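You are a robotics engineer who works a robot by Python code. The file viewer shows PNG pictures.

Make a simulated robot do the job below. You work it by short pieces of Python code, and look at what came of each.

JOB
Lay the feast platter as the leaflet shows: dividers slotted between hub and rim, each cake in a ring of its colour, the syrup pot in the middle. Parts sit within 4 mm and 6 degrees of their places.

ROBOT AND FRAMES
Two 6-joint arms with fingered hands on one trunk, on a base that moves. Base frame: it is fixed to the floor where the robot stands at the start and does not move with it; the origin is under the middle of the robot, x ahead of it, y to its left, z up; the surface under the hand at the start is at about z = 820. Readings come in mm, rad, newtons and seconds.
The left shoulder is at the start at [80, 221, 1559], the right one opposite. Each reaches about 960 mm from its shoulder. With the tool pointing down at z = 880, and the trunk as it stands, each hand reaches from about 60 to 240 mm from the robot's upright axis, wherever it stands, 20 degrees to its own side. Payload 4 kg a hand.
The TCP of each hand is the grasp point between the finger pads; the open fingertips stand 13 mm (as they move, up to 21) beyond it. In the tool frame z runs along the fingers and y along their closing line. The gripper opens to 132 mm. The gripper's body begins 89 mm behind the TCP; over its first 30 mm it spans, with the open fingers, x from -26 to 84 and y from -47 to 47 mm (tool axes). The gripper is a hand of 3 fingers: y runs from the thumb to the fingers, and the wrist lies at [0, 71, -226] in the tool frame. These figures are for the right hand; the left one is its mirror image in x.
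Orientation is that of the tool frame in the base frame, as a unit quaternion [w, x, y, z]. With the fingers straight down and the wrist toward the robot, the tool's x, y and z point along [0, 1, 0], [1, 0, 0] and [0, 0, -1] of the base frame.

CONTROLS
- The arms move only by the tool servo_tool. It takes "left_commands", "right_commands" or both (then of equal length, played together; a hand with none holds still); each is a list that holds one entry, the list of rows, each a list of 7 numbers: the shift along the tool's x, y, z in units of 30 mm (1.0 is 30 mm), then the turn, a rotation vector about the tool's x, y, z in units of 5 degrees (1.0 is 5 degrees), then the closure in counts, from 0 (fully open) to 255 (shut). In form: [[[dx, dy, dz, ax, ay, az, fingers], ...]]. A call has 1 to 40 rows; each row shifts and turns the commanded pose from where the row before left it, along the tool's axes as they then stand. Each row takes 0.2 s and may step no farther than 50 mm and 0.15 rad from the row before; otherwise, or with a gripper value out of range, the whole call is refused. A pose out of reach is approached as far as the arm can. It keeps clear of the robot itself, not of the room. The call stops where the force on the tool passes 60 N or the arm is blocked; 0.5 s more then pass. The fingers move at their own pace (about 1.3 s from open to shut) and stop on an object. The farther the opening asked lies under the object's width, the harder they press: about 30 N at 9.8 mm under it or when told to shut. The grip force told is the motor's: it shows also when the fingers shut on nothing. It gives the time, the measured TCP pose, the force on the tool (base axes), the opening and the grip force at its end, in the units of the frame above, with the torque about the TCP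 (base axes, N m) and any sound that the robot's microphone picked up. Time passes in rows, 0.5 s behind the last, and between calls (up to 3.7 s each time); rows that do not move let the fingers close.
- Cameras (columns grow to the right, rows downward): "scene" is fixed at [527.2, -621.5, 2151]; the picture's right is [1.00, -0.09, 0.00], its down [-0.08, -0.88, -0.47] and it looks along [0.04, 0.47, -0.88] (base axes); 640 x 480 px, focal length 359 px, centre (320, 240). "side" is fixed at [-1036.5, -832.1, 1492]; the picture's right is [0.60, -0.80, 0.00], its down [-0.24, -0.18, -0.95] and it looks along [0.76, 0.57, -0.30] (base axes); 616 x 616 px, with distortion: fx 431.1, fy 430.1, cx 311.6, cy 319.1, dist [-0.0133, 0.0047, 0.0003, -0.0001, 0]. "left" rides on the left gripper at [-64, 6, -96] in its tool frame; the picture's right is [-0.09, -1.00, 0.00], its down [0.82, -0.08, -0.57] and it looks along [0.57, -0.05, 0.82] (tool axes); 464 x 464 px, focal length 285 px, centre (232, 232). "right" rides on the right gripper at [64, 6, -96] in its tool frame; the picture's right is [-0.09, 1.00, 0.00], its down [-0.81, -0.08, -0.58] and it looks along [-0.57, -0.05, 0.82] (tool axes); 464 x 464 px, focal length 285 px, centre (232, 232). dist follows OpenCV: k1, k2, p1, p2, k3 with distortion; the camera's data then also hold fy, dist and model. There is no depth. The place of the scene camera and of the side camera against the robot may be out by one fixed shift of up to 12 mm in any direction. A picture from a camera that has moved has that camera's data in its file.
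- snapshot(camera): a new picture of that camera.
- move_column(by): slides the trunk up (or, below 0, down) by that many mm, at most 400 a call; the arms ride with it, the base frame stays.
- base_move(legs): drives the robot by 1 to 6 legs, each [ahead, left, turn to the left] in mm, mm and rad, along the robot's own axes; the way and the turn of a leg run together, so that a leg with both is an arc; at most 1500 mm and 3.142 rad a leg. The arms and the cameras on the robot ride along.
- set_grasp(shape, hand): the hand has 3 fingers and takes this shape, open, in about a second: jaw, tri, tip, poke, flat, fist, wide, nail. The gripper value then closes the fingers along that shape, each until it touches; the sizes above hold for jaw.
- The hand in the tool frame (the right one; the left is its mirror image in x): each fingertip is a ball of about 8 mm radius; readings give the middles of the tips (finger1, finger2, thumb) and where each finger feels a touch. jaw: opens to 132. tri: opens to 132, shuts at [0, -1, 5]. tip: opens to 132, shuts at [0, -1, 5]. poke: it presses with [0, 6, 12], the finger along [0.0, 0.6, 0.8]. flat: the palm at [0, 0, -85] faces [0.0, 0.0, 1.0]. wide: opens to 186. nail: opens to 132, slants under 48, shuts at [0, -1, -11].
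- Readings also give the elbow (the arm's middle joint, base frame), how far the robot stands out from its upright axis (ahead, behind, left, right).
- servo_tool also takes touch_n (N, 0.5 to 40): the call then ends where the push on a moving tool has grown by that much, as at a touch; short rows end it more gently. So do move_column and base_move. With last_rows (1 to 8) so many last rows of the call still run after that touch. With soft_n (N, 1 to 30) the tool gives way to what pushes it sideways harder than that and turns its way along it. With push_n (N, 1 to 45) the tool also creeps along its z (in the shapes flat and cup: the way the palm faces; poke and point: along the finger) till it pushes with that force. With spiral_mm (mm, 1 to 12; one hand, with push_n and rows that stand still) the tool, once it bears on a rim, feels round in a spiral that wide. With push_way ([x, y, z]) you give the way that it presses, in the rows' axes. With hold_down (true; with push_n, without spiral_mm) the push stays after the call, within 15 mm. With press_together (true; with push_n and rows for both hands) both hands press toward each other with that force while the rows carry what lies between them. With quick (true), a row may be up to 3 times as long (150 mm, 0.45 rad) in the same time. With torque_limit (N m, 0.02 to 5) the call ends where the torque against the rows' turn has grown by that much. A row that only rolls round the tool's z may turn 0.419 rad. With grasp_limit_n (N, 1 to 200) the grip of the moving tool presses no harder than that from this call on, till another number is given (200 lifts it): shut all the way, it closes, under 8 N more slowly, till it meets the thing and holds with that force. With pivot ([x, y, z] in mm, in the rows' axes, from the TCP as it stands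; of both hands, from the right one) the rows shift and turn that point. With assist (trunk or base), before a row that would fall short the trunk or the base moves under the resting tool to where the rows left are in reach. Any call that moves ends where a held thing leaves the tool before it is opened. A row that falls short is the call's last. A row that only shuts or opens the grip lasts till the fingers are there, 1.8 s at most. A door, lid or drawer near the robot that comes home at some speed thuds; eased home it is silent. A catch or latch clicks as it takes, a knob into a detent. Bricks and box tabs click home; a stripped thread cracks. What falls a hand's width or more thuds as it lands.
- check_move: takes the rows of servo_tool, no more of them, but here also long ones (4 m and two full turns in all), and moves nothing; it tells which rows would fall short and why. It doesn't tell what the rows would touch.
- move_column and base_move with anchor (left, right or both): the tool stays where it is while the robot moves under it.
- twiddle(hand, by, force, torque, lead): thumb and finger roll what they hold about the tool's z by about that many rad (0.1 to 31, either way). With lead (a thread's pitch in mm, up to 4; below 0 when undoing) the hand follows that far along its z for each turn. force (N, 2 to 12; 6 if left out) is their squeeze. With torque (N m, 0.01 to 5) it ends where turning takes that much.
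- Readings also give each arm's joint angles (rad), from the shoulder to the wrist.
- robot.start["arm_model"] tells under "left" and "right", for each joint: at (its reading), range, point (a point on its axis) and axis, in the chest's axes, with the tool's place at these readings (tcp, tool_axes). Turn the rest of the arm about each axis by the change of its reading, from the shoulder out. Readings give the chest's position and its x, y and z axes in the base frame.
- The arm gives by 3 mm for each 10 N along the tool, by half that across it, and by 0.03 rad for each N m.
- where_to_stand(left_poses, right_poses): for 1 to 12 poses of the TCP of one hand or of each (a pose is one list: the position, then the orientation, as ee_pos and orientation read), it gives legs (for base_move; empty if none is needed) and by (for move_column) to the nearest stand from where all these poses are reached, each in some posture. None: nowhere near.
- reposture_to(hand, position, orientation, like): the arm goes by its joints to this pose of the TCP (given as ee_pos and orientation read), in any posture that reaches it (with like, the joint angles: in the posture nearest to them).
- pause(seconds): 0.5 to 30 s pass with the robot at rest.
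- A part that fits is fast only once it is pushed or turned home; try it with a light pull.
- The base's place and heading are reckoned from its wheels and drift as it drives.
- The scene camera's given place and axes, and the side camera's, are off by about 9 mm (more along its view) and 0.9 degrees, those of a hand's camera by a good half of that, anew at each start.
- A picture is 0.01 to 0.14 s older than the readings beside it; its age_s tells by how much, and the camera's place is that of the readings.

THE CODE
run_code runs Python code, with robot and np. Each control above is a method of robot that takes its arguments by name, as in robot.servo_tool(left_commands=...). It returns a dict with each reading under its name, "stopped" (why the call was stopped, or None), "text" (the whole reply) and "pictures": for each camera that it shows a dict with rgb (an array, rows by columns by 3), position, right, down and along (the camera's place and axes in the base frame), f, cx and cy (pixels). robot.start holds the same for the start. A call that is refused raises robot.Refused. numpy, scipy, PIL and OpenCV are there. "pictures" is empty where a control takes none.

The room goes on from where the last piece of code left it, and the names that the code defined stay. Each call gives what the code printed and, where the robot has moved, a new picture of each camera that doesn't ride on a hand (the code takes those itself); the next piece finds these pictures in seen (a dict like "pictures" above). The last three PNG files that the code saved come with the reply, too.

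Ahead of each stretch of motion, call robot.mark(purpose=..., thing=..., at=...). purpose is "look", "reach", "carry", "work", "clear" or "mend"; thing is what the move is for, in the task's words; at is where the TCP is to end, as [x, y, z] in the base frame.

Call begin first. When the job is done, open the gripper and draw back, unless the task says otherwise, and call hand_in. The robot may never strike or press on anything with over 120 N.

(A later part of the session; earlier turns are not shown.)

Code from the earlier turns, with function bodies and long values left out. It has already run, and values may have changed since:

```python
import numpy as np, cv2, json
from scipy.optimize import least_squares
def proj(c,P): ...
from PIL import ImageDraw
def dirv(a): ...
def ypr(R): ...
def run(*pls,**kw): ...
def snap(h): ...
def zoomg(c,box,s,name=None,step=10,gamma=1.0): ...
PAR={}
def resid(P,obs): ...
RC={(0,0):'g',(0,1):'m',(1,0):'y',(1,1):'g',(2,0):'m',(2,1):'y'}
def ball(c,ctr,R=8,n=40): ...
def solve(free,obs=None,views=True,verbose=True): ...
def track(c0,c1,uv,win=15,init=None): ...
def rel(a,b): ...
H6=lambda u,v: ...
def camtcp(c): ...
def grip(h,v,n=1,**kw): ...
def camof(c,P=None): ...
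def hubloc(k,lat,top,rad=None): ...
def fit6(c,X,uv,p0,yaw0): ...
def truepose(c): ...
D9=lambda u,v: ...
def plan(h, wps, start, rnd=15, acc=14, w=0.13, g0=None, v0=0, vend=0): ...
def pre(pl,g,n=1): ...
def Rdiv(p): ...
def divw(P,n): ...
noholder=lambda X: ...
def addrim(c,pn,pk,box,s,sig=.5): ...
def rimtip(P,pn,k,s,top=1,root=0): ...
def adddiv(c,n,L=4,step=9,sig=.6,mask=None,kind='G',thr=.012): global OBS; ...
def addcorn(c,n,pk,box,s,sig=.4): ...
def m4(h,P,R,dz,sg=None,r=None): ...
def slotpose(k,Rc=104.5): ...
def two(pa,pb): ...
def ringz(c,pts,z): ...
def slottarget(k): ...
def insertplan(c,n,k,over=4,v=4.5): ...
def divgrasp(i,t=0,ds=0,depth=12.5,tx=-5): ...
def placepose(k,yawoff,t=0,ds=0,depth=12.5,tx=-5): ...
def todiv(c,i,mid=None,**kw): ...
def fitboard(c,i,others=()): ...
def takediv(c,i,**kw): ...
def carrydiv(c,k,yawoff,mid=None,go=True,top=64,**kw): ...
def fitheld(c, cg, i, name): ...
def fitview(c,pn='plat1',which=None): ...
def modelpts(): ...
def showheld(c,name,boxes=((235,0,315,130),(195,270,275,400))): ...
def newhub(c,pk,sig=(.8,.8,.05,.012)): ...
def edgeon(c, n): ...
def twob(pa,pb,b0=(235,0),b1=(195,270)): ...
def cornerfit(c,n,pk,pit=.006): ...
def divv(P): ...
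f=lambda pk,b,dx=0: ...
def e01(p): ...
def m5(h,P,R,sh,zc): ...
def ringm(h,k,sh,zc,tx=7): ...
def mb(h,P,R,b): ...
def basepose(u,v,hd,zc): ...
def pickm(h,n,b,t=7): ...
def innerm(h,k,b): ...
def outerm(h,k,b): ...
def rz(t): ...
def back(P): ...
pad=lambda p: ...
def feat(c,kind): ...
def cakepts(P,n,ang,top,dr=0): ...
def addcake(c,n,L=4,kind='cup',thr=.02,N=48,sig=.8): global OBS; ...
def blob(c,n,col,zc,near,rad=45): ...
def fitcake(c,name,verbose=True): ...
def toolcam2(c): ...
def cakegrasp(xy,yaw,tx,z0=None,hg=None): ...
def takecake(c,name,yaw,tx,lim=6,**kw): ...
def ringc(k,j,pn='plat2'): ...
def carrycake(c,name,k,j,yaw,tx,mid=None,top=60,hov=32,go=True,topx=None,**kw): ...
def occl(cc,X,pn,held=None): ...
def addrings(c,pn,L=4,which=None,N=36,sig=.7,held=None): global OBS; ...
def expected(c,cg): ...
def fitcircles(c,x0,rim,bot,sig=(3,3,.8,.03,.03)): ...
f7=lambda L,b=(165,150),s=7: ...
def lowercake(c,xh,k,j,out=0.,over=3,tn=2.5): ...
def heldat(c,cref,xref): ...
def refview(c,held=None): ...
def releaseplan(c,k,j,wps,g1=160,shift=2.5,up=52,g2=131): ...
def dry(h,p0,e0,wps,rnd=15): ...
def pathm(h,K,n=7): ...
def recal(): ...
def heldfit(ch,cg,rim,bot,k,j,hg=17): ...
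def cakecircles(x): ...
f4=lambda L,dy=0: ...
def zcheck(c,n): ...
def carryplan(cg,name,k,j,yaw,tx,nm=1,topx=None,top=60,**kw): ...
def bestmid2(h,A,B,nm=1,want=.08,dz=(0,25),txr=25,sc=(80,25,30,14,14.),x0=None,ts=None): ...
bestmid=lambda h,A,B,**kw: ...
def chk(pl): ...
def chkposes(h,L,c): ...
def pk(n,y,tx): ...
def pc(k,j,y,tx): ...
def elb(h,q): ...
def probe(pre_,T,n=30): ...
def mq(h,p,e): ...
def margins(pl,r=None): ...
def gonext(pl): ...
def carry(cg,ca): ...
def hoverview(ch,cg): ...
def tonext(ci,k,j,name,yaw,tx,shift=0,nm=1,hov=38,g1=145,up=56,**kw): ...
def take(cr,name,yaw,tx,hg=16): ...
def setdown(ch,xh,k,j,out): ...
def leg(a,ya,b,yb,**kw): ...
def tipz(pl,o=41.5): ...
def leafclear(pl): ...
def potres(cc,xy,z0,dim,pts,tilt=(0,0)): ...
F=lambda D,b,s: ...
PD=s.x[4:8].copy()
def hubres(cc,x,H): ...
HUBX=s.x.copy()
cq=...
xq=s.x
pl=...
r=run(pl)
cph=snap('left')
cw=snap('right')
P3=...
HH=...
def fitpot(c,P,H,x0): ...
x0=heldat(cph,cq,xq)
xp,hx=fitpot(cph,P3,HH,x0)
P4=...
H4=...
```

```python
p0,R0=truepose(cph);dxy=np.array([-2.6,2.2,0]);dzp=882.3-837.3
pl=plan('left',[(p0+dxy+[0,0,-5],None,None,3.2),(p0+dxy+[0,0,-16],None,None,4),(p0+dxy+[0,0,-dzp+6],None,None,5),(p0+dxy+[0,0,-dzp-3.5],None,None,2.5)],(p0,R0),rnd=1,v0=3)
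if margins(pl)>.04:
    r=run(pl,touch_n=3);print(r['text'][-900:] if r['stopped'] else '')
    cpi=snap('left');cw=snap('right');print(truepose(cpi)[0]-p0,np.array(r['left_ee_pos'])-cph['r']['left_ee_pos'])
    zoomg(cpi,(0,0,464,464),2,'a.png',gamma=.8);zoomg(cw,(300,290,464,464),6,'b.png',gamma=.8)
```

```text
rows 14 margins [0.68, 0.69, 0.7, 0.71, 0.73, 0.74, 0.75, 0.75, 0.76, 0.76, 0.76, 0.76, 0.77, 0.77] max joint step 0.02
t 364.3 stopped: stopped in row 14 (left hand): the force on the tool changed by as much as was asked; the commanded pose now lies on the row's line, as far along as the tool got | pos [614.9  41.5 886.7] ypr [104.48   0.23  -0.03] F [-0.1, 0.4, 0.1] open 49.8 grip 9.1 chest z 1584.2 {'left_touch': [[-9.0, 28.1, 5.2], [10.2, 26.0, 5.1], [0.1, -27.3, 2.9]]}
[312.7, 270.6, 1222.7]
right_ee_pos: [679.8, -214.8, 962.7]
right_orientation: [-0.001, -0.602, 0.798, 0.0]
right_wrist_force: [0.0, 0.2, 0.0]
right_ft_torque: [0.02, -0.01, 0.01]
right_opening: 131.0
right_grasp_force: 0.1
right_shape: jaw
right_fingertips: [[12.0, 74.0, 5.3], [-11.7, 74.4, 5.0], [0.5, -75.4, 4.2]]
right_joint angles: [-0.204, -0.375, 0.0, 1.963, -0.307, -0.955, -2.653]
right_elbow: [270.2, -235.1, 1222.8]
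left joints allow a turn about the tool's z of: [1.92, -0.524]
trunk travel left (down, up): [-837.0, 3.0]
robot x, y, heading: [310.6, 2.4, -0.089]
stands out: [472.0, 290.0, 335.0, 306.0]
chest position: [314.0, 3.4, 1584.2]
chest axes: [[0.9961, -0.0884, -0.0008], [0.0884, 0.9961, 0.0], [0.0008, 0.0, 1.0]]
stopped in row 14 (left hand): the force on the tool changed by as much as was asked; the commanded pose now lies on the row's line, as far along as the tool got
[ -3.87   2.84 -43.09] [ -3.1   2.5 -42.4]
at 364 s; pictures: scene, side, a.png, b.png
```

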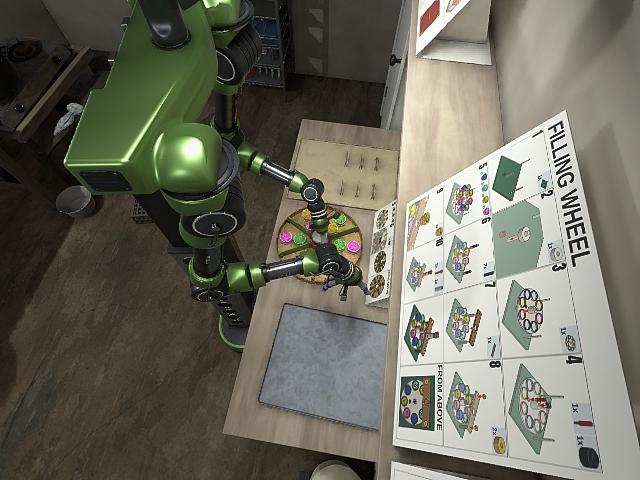

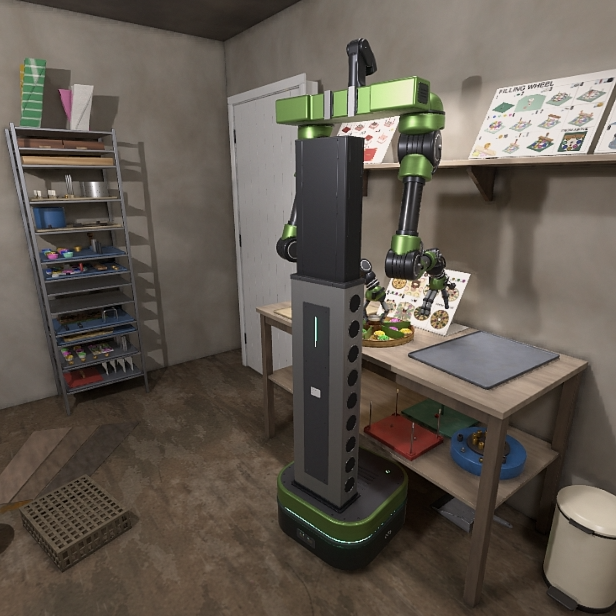

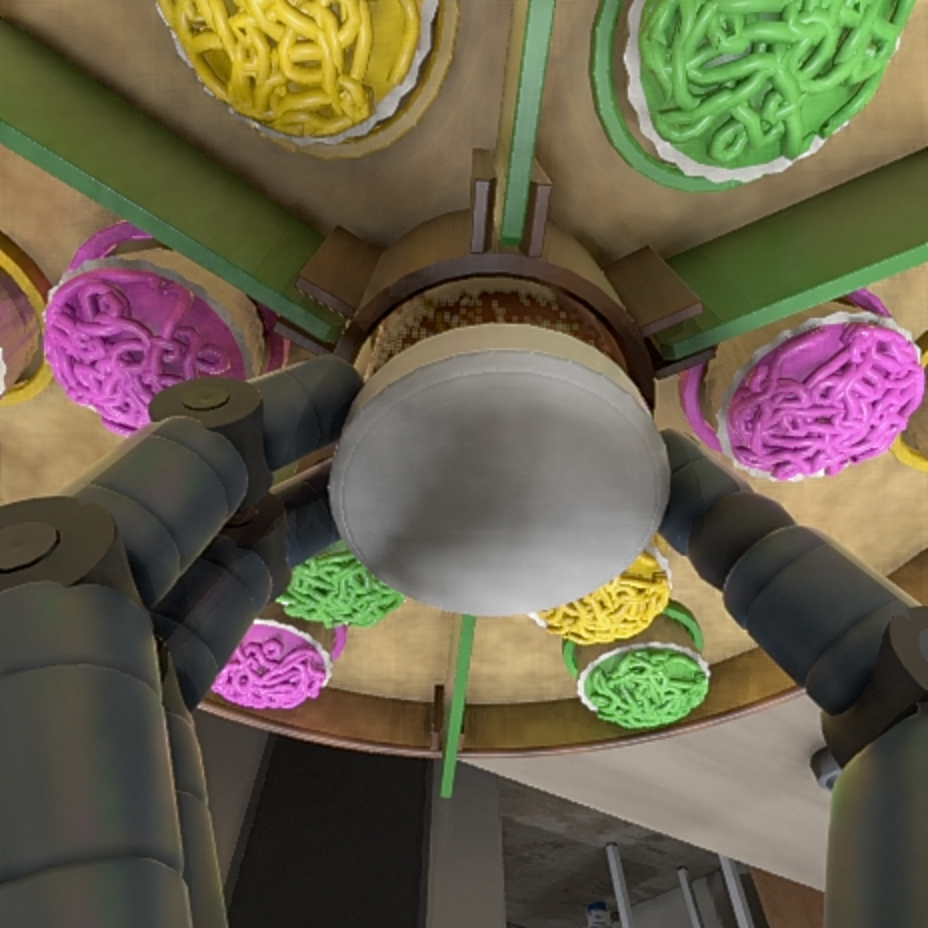

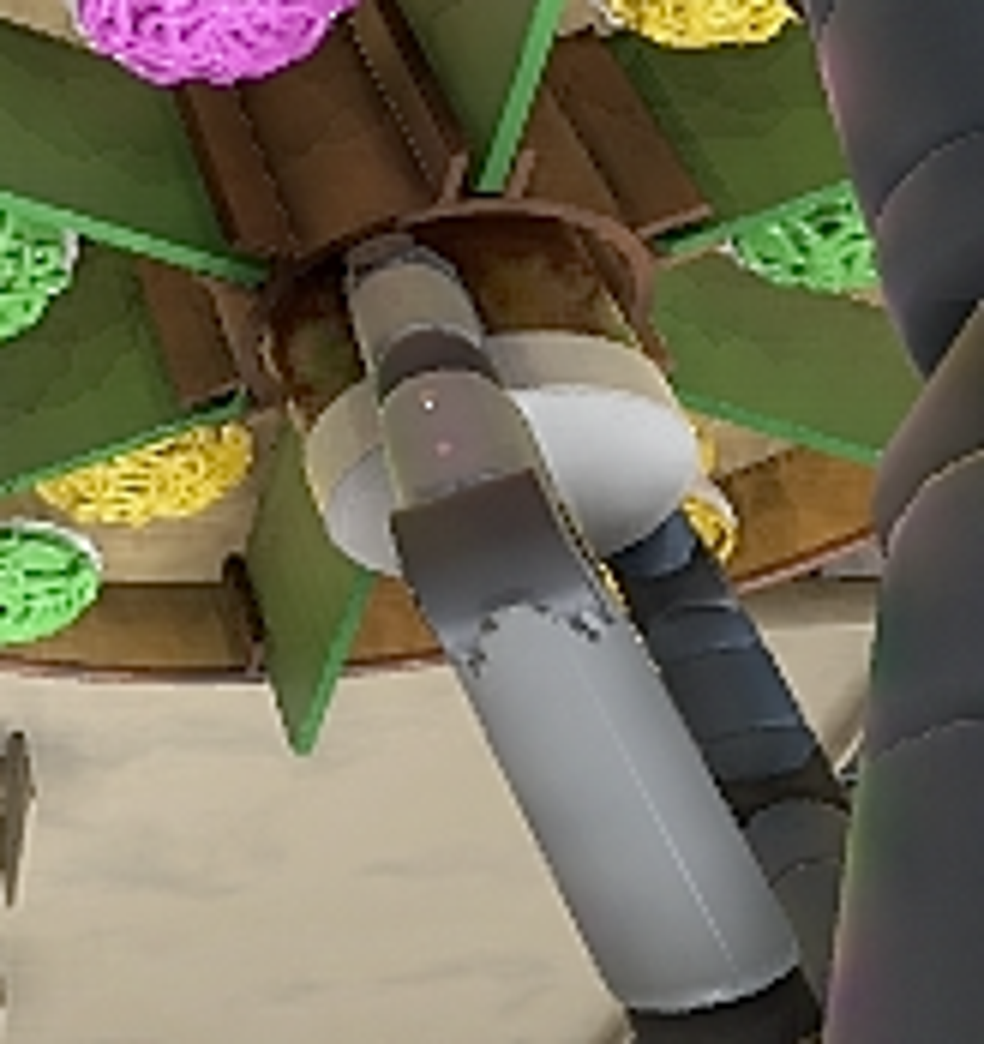

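```python
refview(cpi);zoomg(cpi,(155,95,345,320),5,'a.png',gamma=.55)
```

```text
[('rings', 96, 34, 0.28)]
view corr [ 0.84 -0.29 -0.83]
at 364 s; pictures: a.png
```

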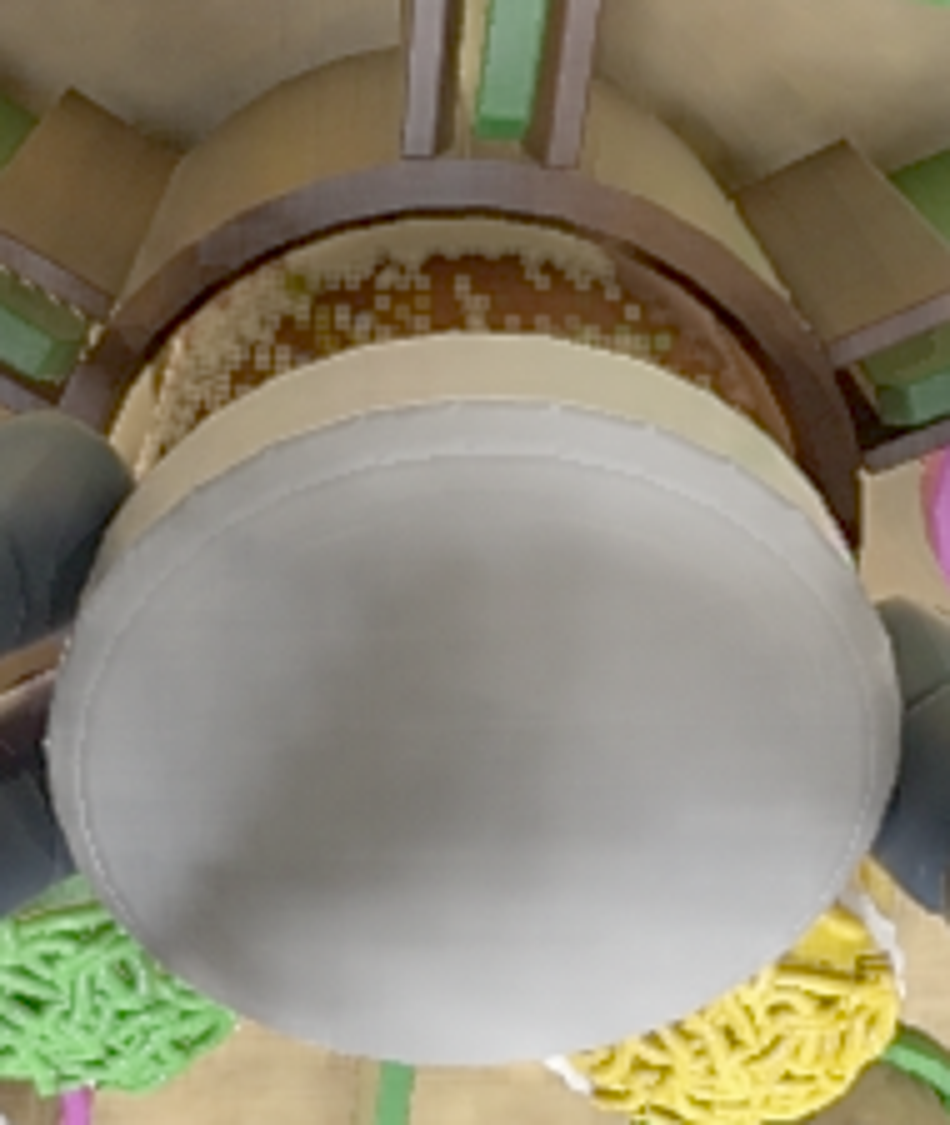

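```python
P5=F(dict(side=[(160,400),(140,465)],lb=[(160,460),(250,392),(350,350),(480,332),(590,346),(690,385),(770,442)],top=[(110,575),(200,490),(340,420),(480,400),(650,427),(790,505),(860,590),(902,725),(872,850),(780,960),(650,1035),(490,1066),(340,1053),(220,1008),(95,905),(48,750),(58,670)]),(155,95),5)
H5_=F(dict(o=[(65,395),(120,308),(200,238),(300,187),(400,162),(500,160),(600,182),(700,232),(790,305),(850,420),(861,500)],i=[(108,440),(160,352),(240,275),(340,228),(450,213),(560,226),(660,270),(740,340),(793,440)]),(155,95),5)
xp2,hx2=fitpot(cpi,P5,H5_,heldat(cpi,cph,xp));print('vs platter centre',xp2[:2]-PAR['plat2'][:2])
p0,R0=truepose(cpi)
pl=plan('left',[(p0+[0,0,20],None,95,8),(p0+[0,0,52],None,95,20),(np.array([680,265,985.]),(100,0,0),0,36)],(p0,R0),rnd=[4,22,0,0]);pl=pre(pl,95,2)
for i in range(len(pl['rows'])):
    if i<9: pl['rows'][i][-1]=95.
print(margins(pl),leafclear(pl),[round(float(mq('left',p,ypr(R))[0]),2) for p,R in pl['poses']],np.round([p for p,R in pl['poses']]).tolist(),[r[-1] for r in pl['rows']])
```

```text
pot [616.34  42.12 840.3 ] tilt [ 0.23 -0.06] hub [615.82  42.42  -0.07] off [ 0.52 -0.3 ] res 0.11 [-0.  -0.1 -0.2 -0.2 -0.1 -0.1 -0.2 -0.4  0.   0.  -0.1  0.1 -0.1  0.2  0.3  0.2  0.2  0.1  0.1  0.1 -0. ]
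vs platter centre [0.11 1.09]
rows 15 margins [0.76, 0.76, 0.76, 0.75, 0.74, 0.68, 0.63, 0.61, 0.59, 0.58, 0.48, 0.37, 0.28, 0.22, 0.2] max joint step 0.16
leaflet clearance [173, 173, 175, 177, 179, 183, 187, 188, 189, 191, 192, 193, 195, 195, 196] wall 342
0.2 173 [0.76, 0.76, 0.76, 0.75, 0.74, 0.68, 0.63, 0.61, 0.48, 0.34, 0.26, 0.24, 0.28, 0.22, 0.2] [[616.0, 41.0, 888.0], [616.0, 41.0, 888.0], [616.0, 41.0, 895.0], [616.0, 41.0, 902.0], [616.0, 41.0, 910.0], [616.0, 41.0, 926.0], [618.0, 51.0, 942.0], [626.0, 79.0, 948.0], [636.0, 111.0, 954.0], [645.0, 143.0, 960.0], [654.0, 174.0, 967.0], [663.0, 206.0, 973.0], [672.0, 237.0, 979.0], [678.0, 257.0, 983.0], [680.0, 265.0, 985.0]] [95.0, 95.0, 95.0, 95.0, 95.0, 95.0, 95.0, 95.0, 95.0, 0.0, 0.0, 0.0, 0.0, 0.0, 0.0]
at 364 s; pictures: scene, side
```

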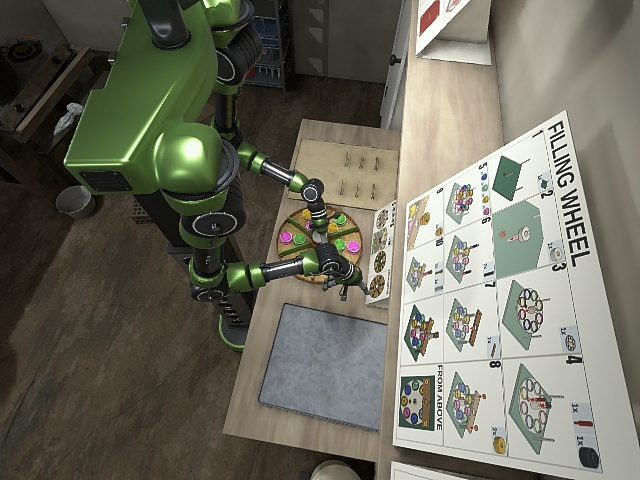

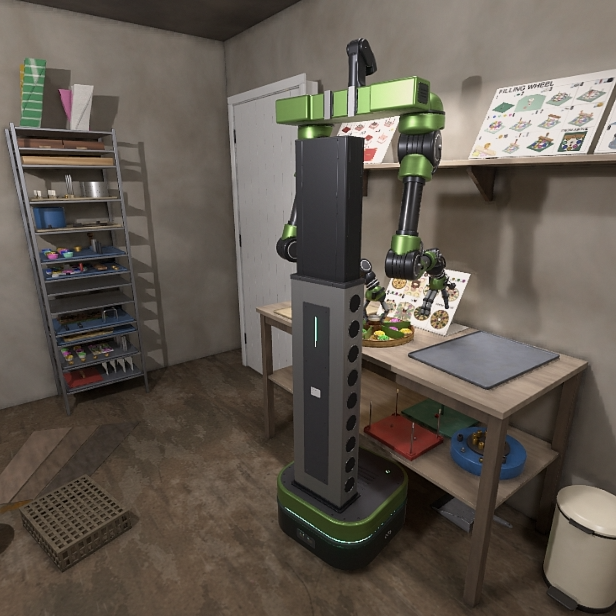

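```python
PK=np.array([715,275,980.])
pl=plan('left',[(p0+[0,0,24],None,125,8),(p0+[0,0,54],None,125,20),(PK,(145,0,0),0,36)],(p0,R0),rnd=[4,20,0,0]);pl=pre(pl,125,2)
for i in range(9): pl['rows'][i][-1]=125.
m=margins(pl);lc=leafclear(pl);print([round(float(mq('left',p,ypr(R))[0]),2) for p,R in pl['poses']],np.round([p for p,R in pl['poses']]).tolist(),[r[-1] for r in pl['rows']])
if m>.04 and lc>40:
    robot.mark(purpose='clear',thing='syrup pot',at=PK.tolist())
    r=run(pl);print('out of reach' in r['text'],[l for l in r['text'].split('\n') if 'sound' in l or 'heard' in l])
    cfl=snap('left');cfr=snap('right');zoomg(cfl,(0,0,464,464),2,'a.png',gamma=.8);zoomg(cfr,(190,150,464,430),3.6,'b.png',gamma=.8)
```

```text
rows 16 margins [0.76, 0.76, 0.76, 0.75, 0.74, 0.7, 0.64, 0.61, 0.59, 0.58, 0.57, 0.57, 0.58, 0.59, 0.6, 0.61] max joint step 0.14
leaflet clearance [173, 173, 175, 177, 179, 181, 185, 182, 175, 169, 163, 157, 153, 151, 156, 159] wall 290
[0.76, 0.76, 0.76, 0.75, 0.74, 0.7, 0.64, 0.61, 0.58, 0.44, 0.32, 0.24, 0.2, 0.23, 0.28, 0.3] [[616.0, 41.0, 888.0], [616.0, 41.0, 888.0], [616.0, 41.0, 895.0], [616.0, 41.0, 902.0], [616.0, 41.0, 910.0], [616.0, 41.0, 921.0], [617.0, 44.0, 938.0], [626.0, 65.0, 946.0], [639.0, 95.0, 951.0], [652.0, 126.0, 956.0], [665.0, 157.0, 961.0], [678.0, 187.0, 966.0], [691.0, 218.0, 971.0], [703.0, 247.0, 976.0], [712.0, 267.0, 979.0], [715.0, 275.0, 980.0]] [125.0, 125.0, 125.0, 125.0, 125.0, 125.0, 125.0, 125.0, 125.0, 0.0, 0.0, 0.0, 0.0, 0.0, 0.0, 0.0]
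t 368.9 stopped: None | pos [714.7 277.8 978.3] ypr [144.92  -0.1    0.31] F [-0.3, -0.6, -0.3] open 131.7 grip 0.1 chest z 1584.3 {}
False []
at 369 s; pictures: scene, side, a.png, b.png
```

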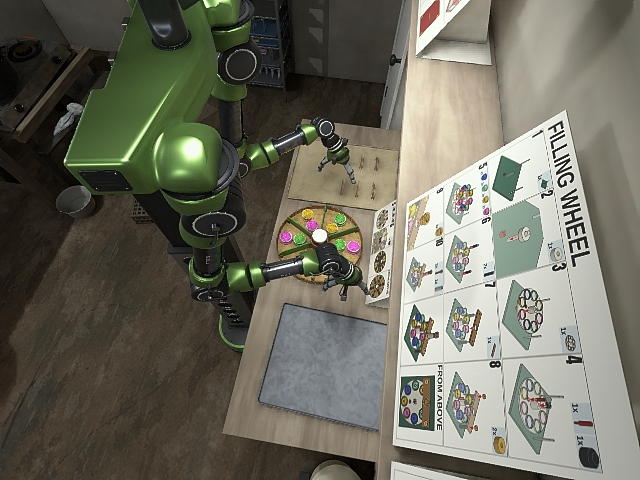

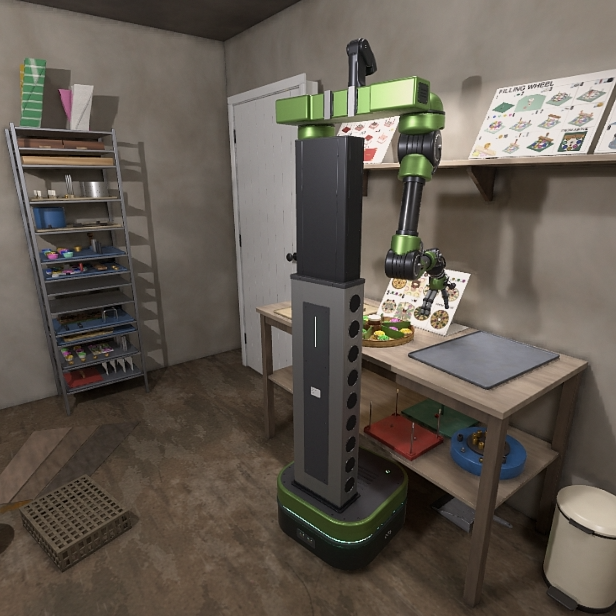

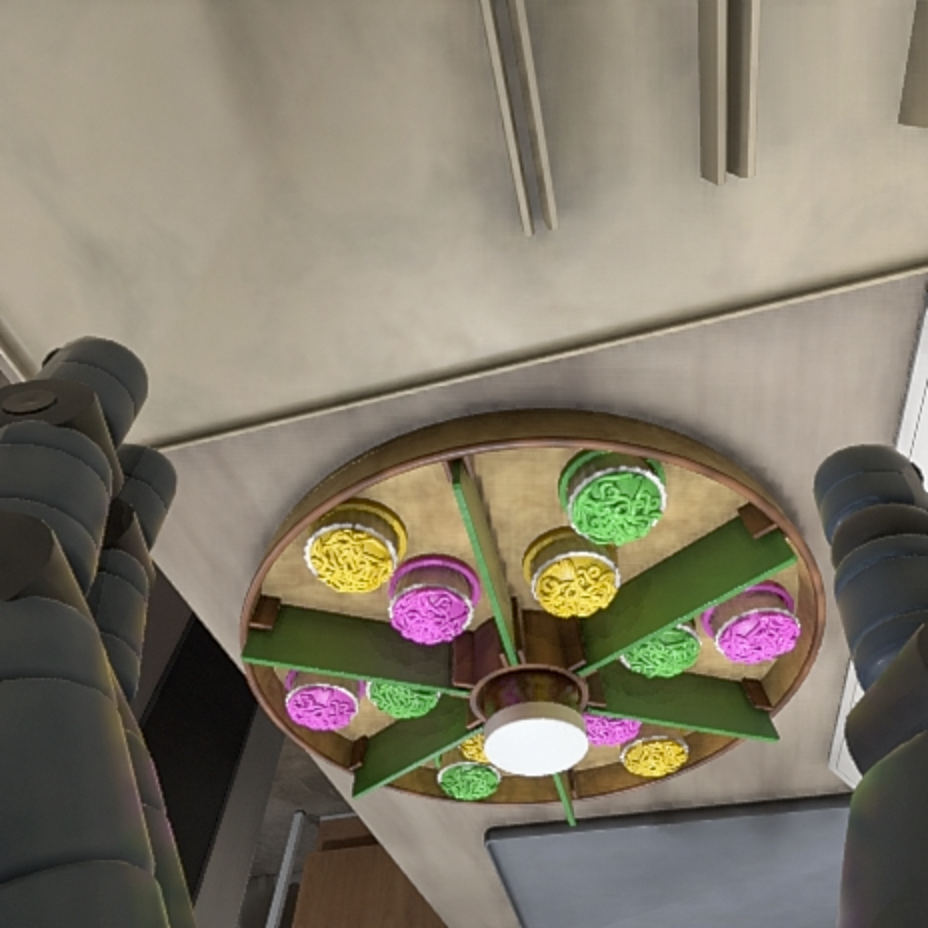

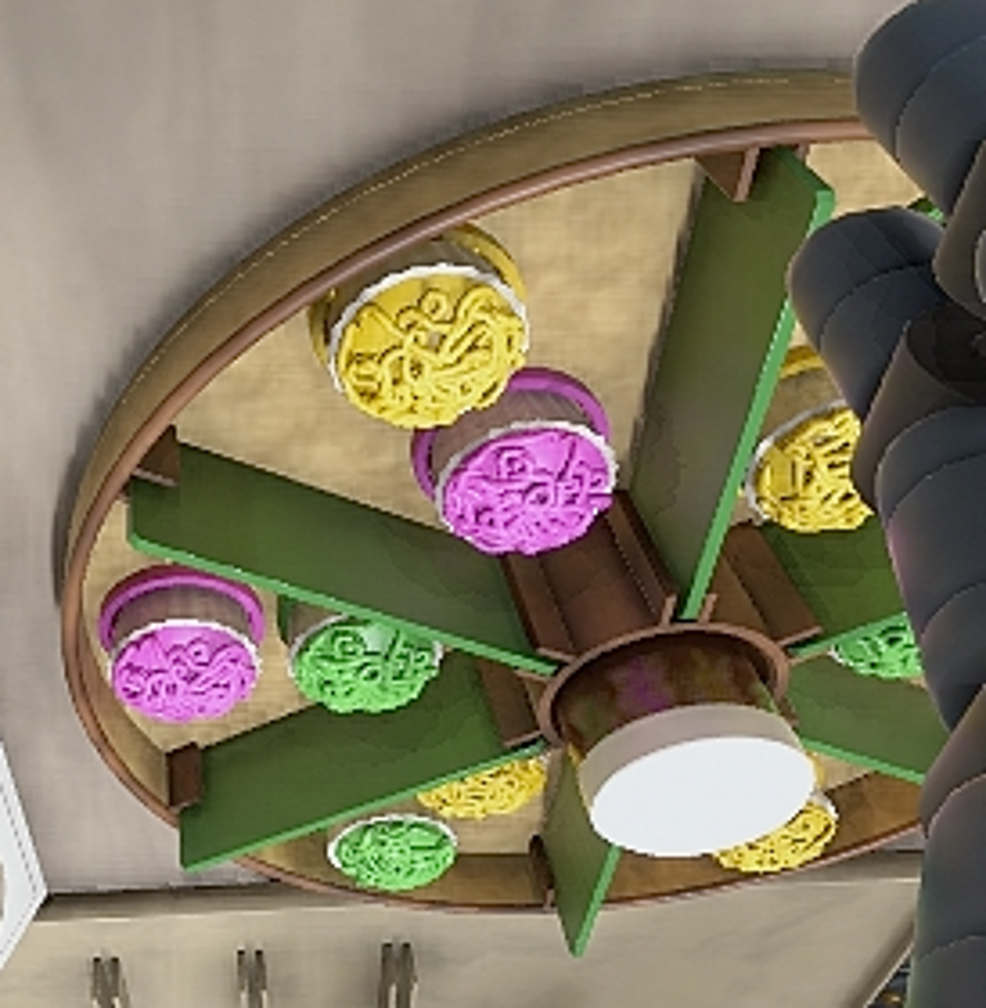

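```python
print(PAR['divdim'])
def ideal():
    X=[];a=np.linspace(0,2*np.pi,40,endpoint=False);c=PAR['plat2']
    for (k,j) in RC: X.append(ringc(k,j)[0]+np.c_[24.8*np.cos(a),24.8*np.sin(a),19.7+0*a])
    X.append(np.r_[c[:2],840.3+PD[3]]+np.c_[PD[1]*np.cos(a),PD[1]*np.sin(a),0*a])
    for k in range(6):
        d=dirv(np.degrees(c[3])+30+60*k);X.append(np.r_[c[:2],871.6]+np.linspace(38,172,24)[:,None]*d)
    return np.vstack(X)
def ov(c,box,s,name):
    im=zoomg(c,box,s,gamma=.8);d=ImageDraw.Draw(im)
    for u,v in proj(camof(c),ideal()): x=(u-box[0])*s;y=(v-box[1])*s;d.ellipse((x-1.6,y-1.6,x+1.6,y+1.6),fill='blue')
    im.save(name)
refview(cfl);refview(cfr)
ov(cfl,(115,195,420,420),5,'a.png');ov(cfr,(200,170,464,420),5,'b.png');ov(cph,(0,0,464,360),3,'c.png')
```

```text
[134.7   40.89   3.76   2.22   1.37   1.63]
[('rings', 98, 60, 0.33)]
view corr [ 1.37 -0.28 -0.15]
[('rings', 99, 36, 0.24)]
view corr [ 0.05 -0.73  0.95]
at 369 s; pictures: a.png, b.png, c.png
```

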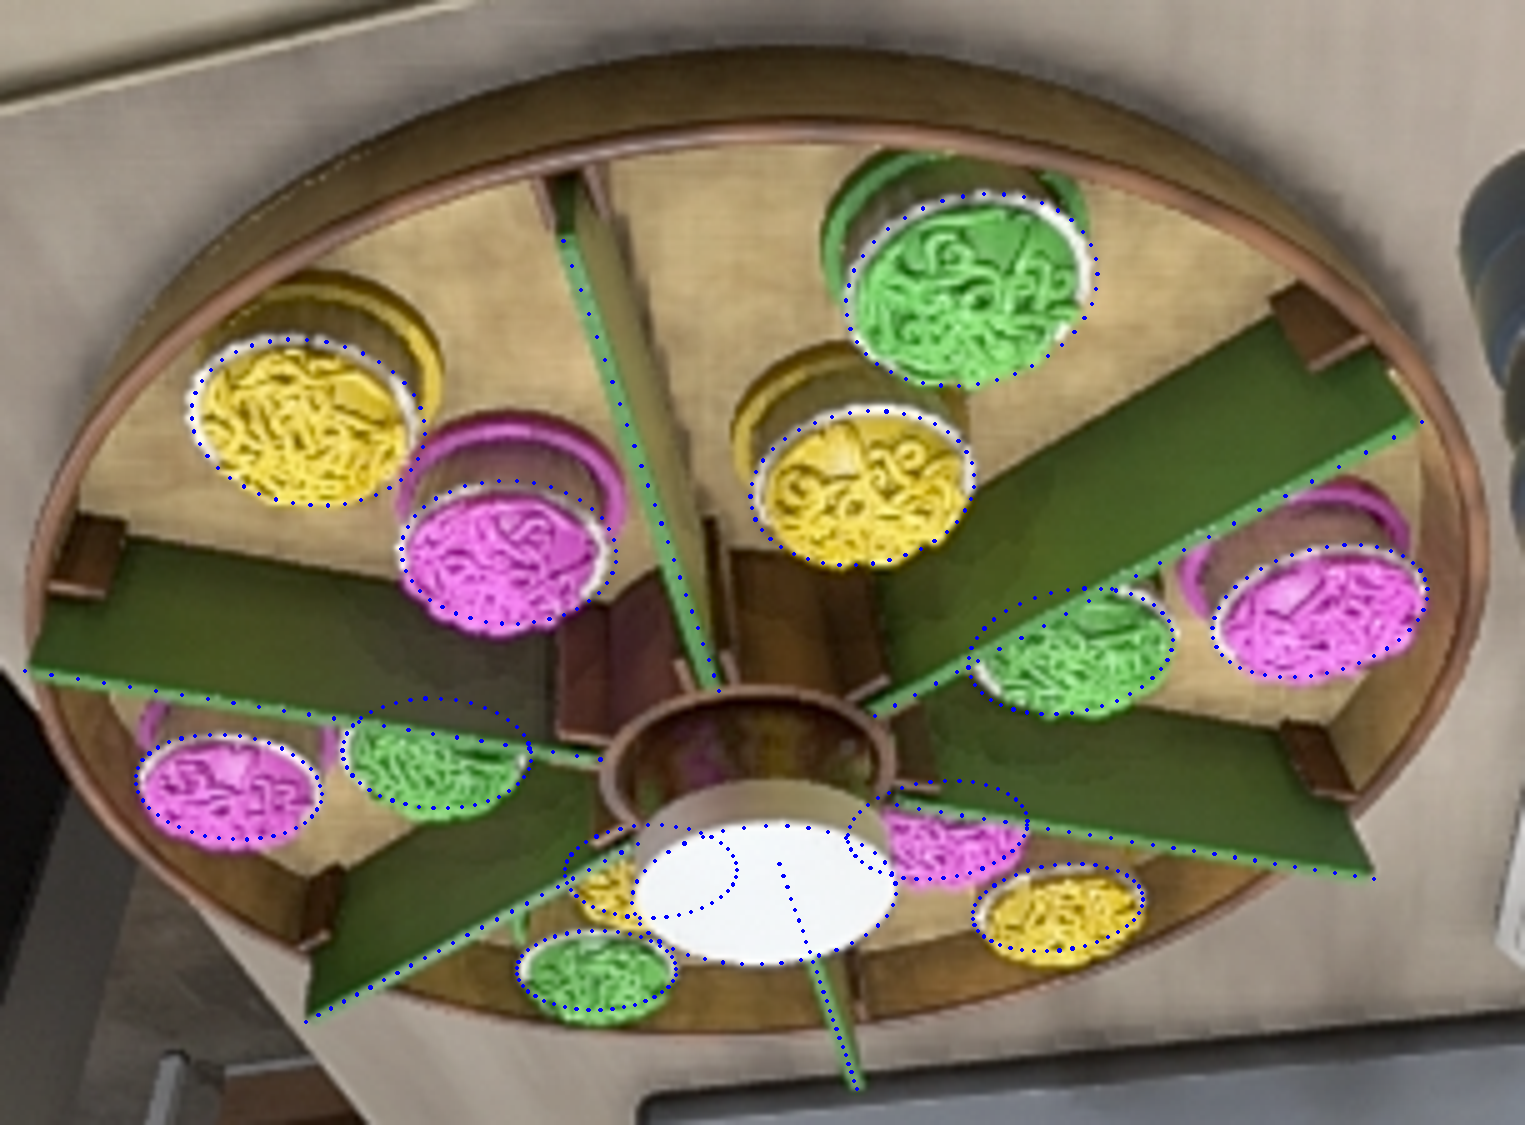

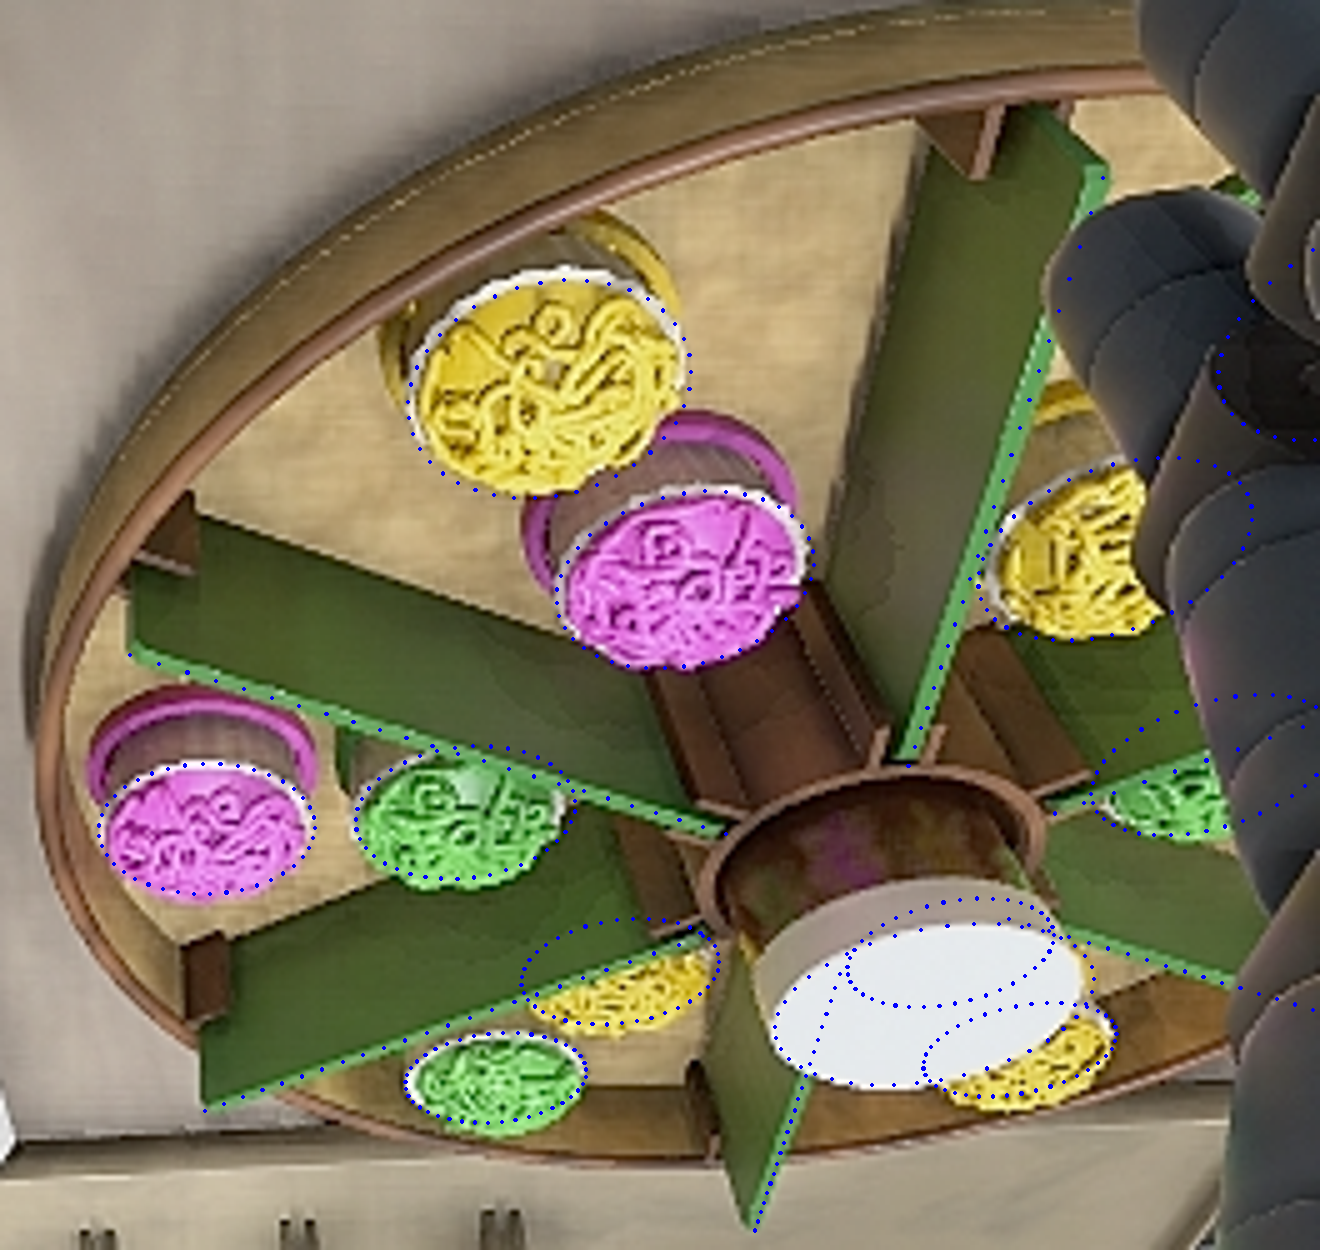

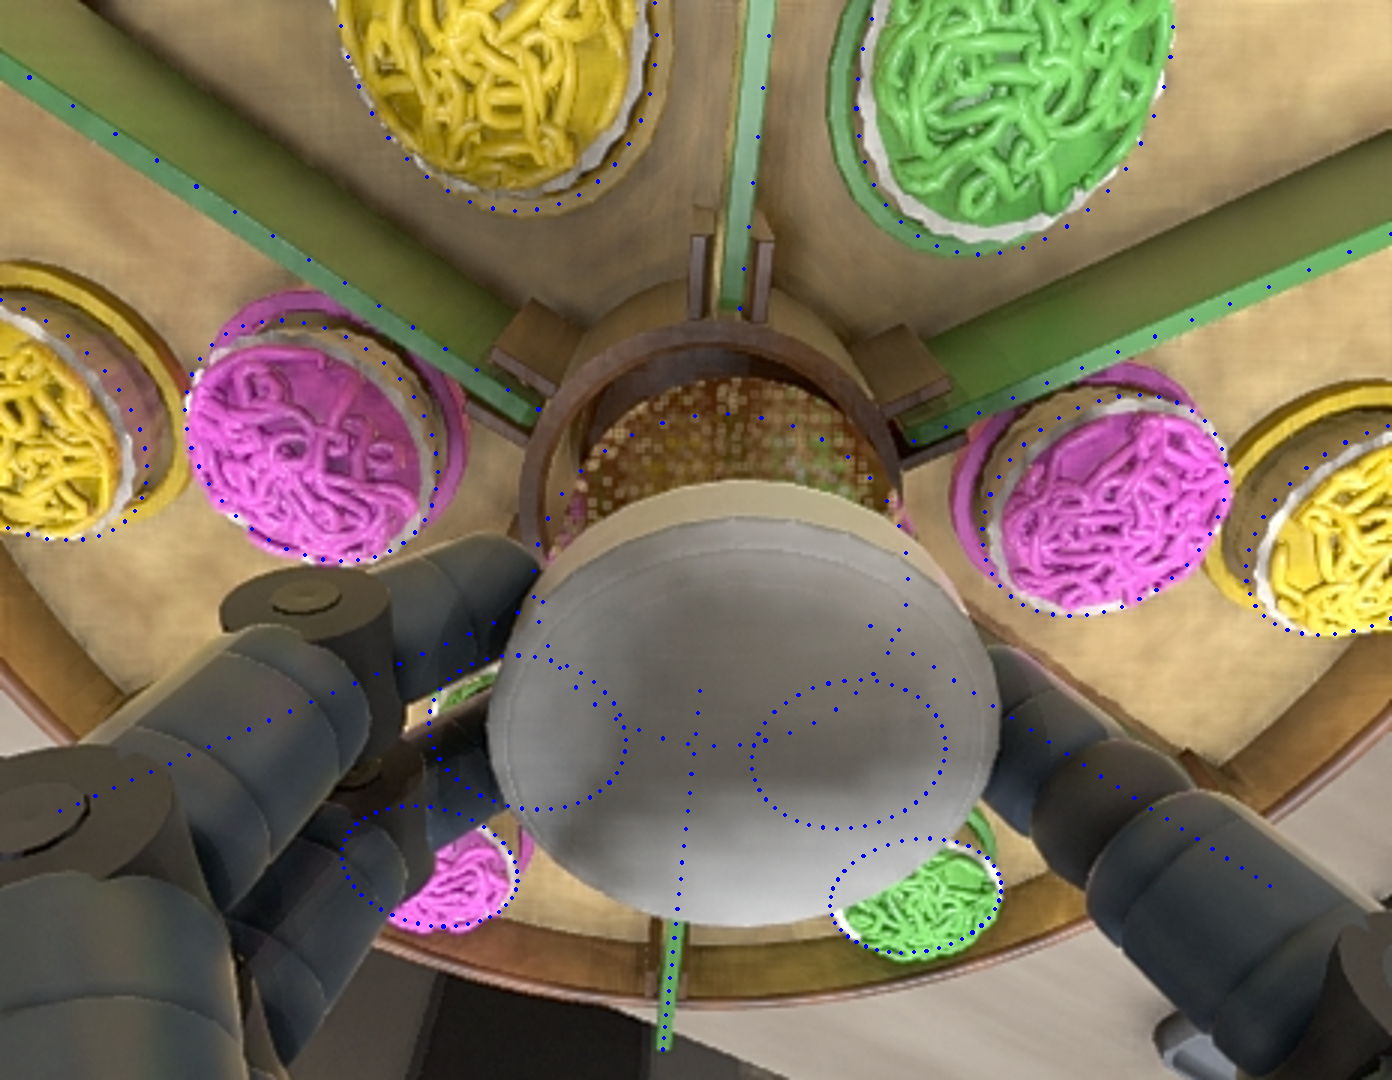

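Request:
hand_in()

```text
Handed in.
```

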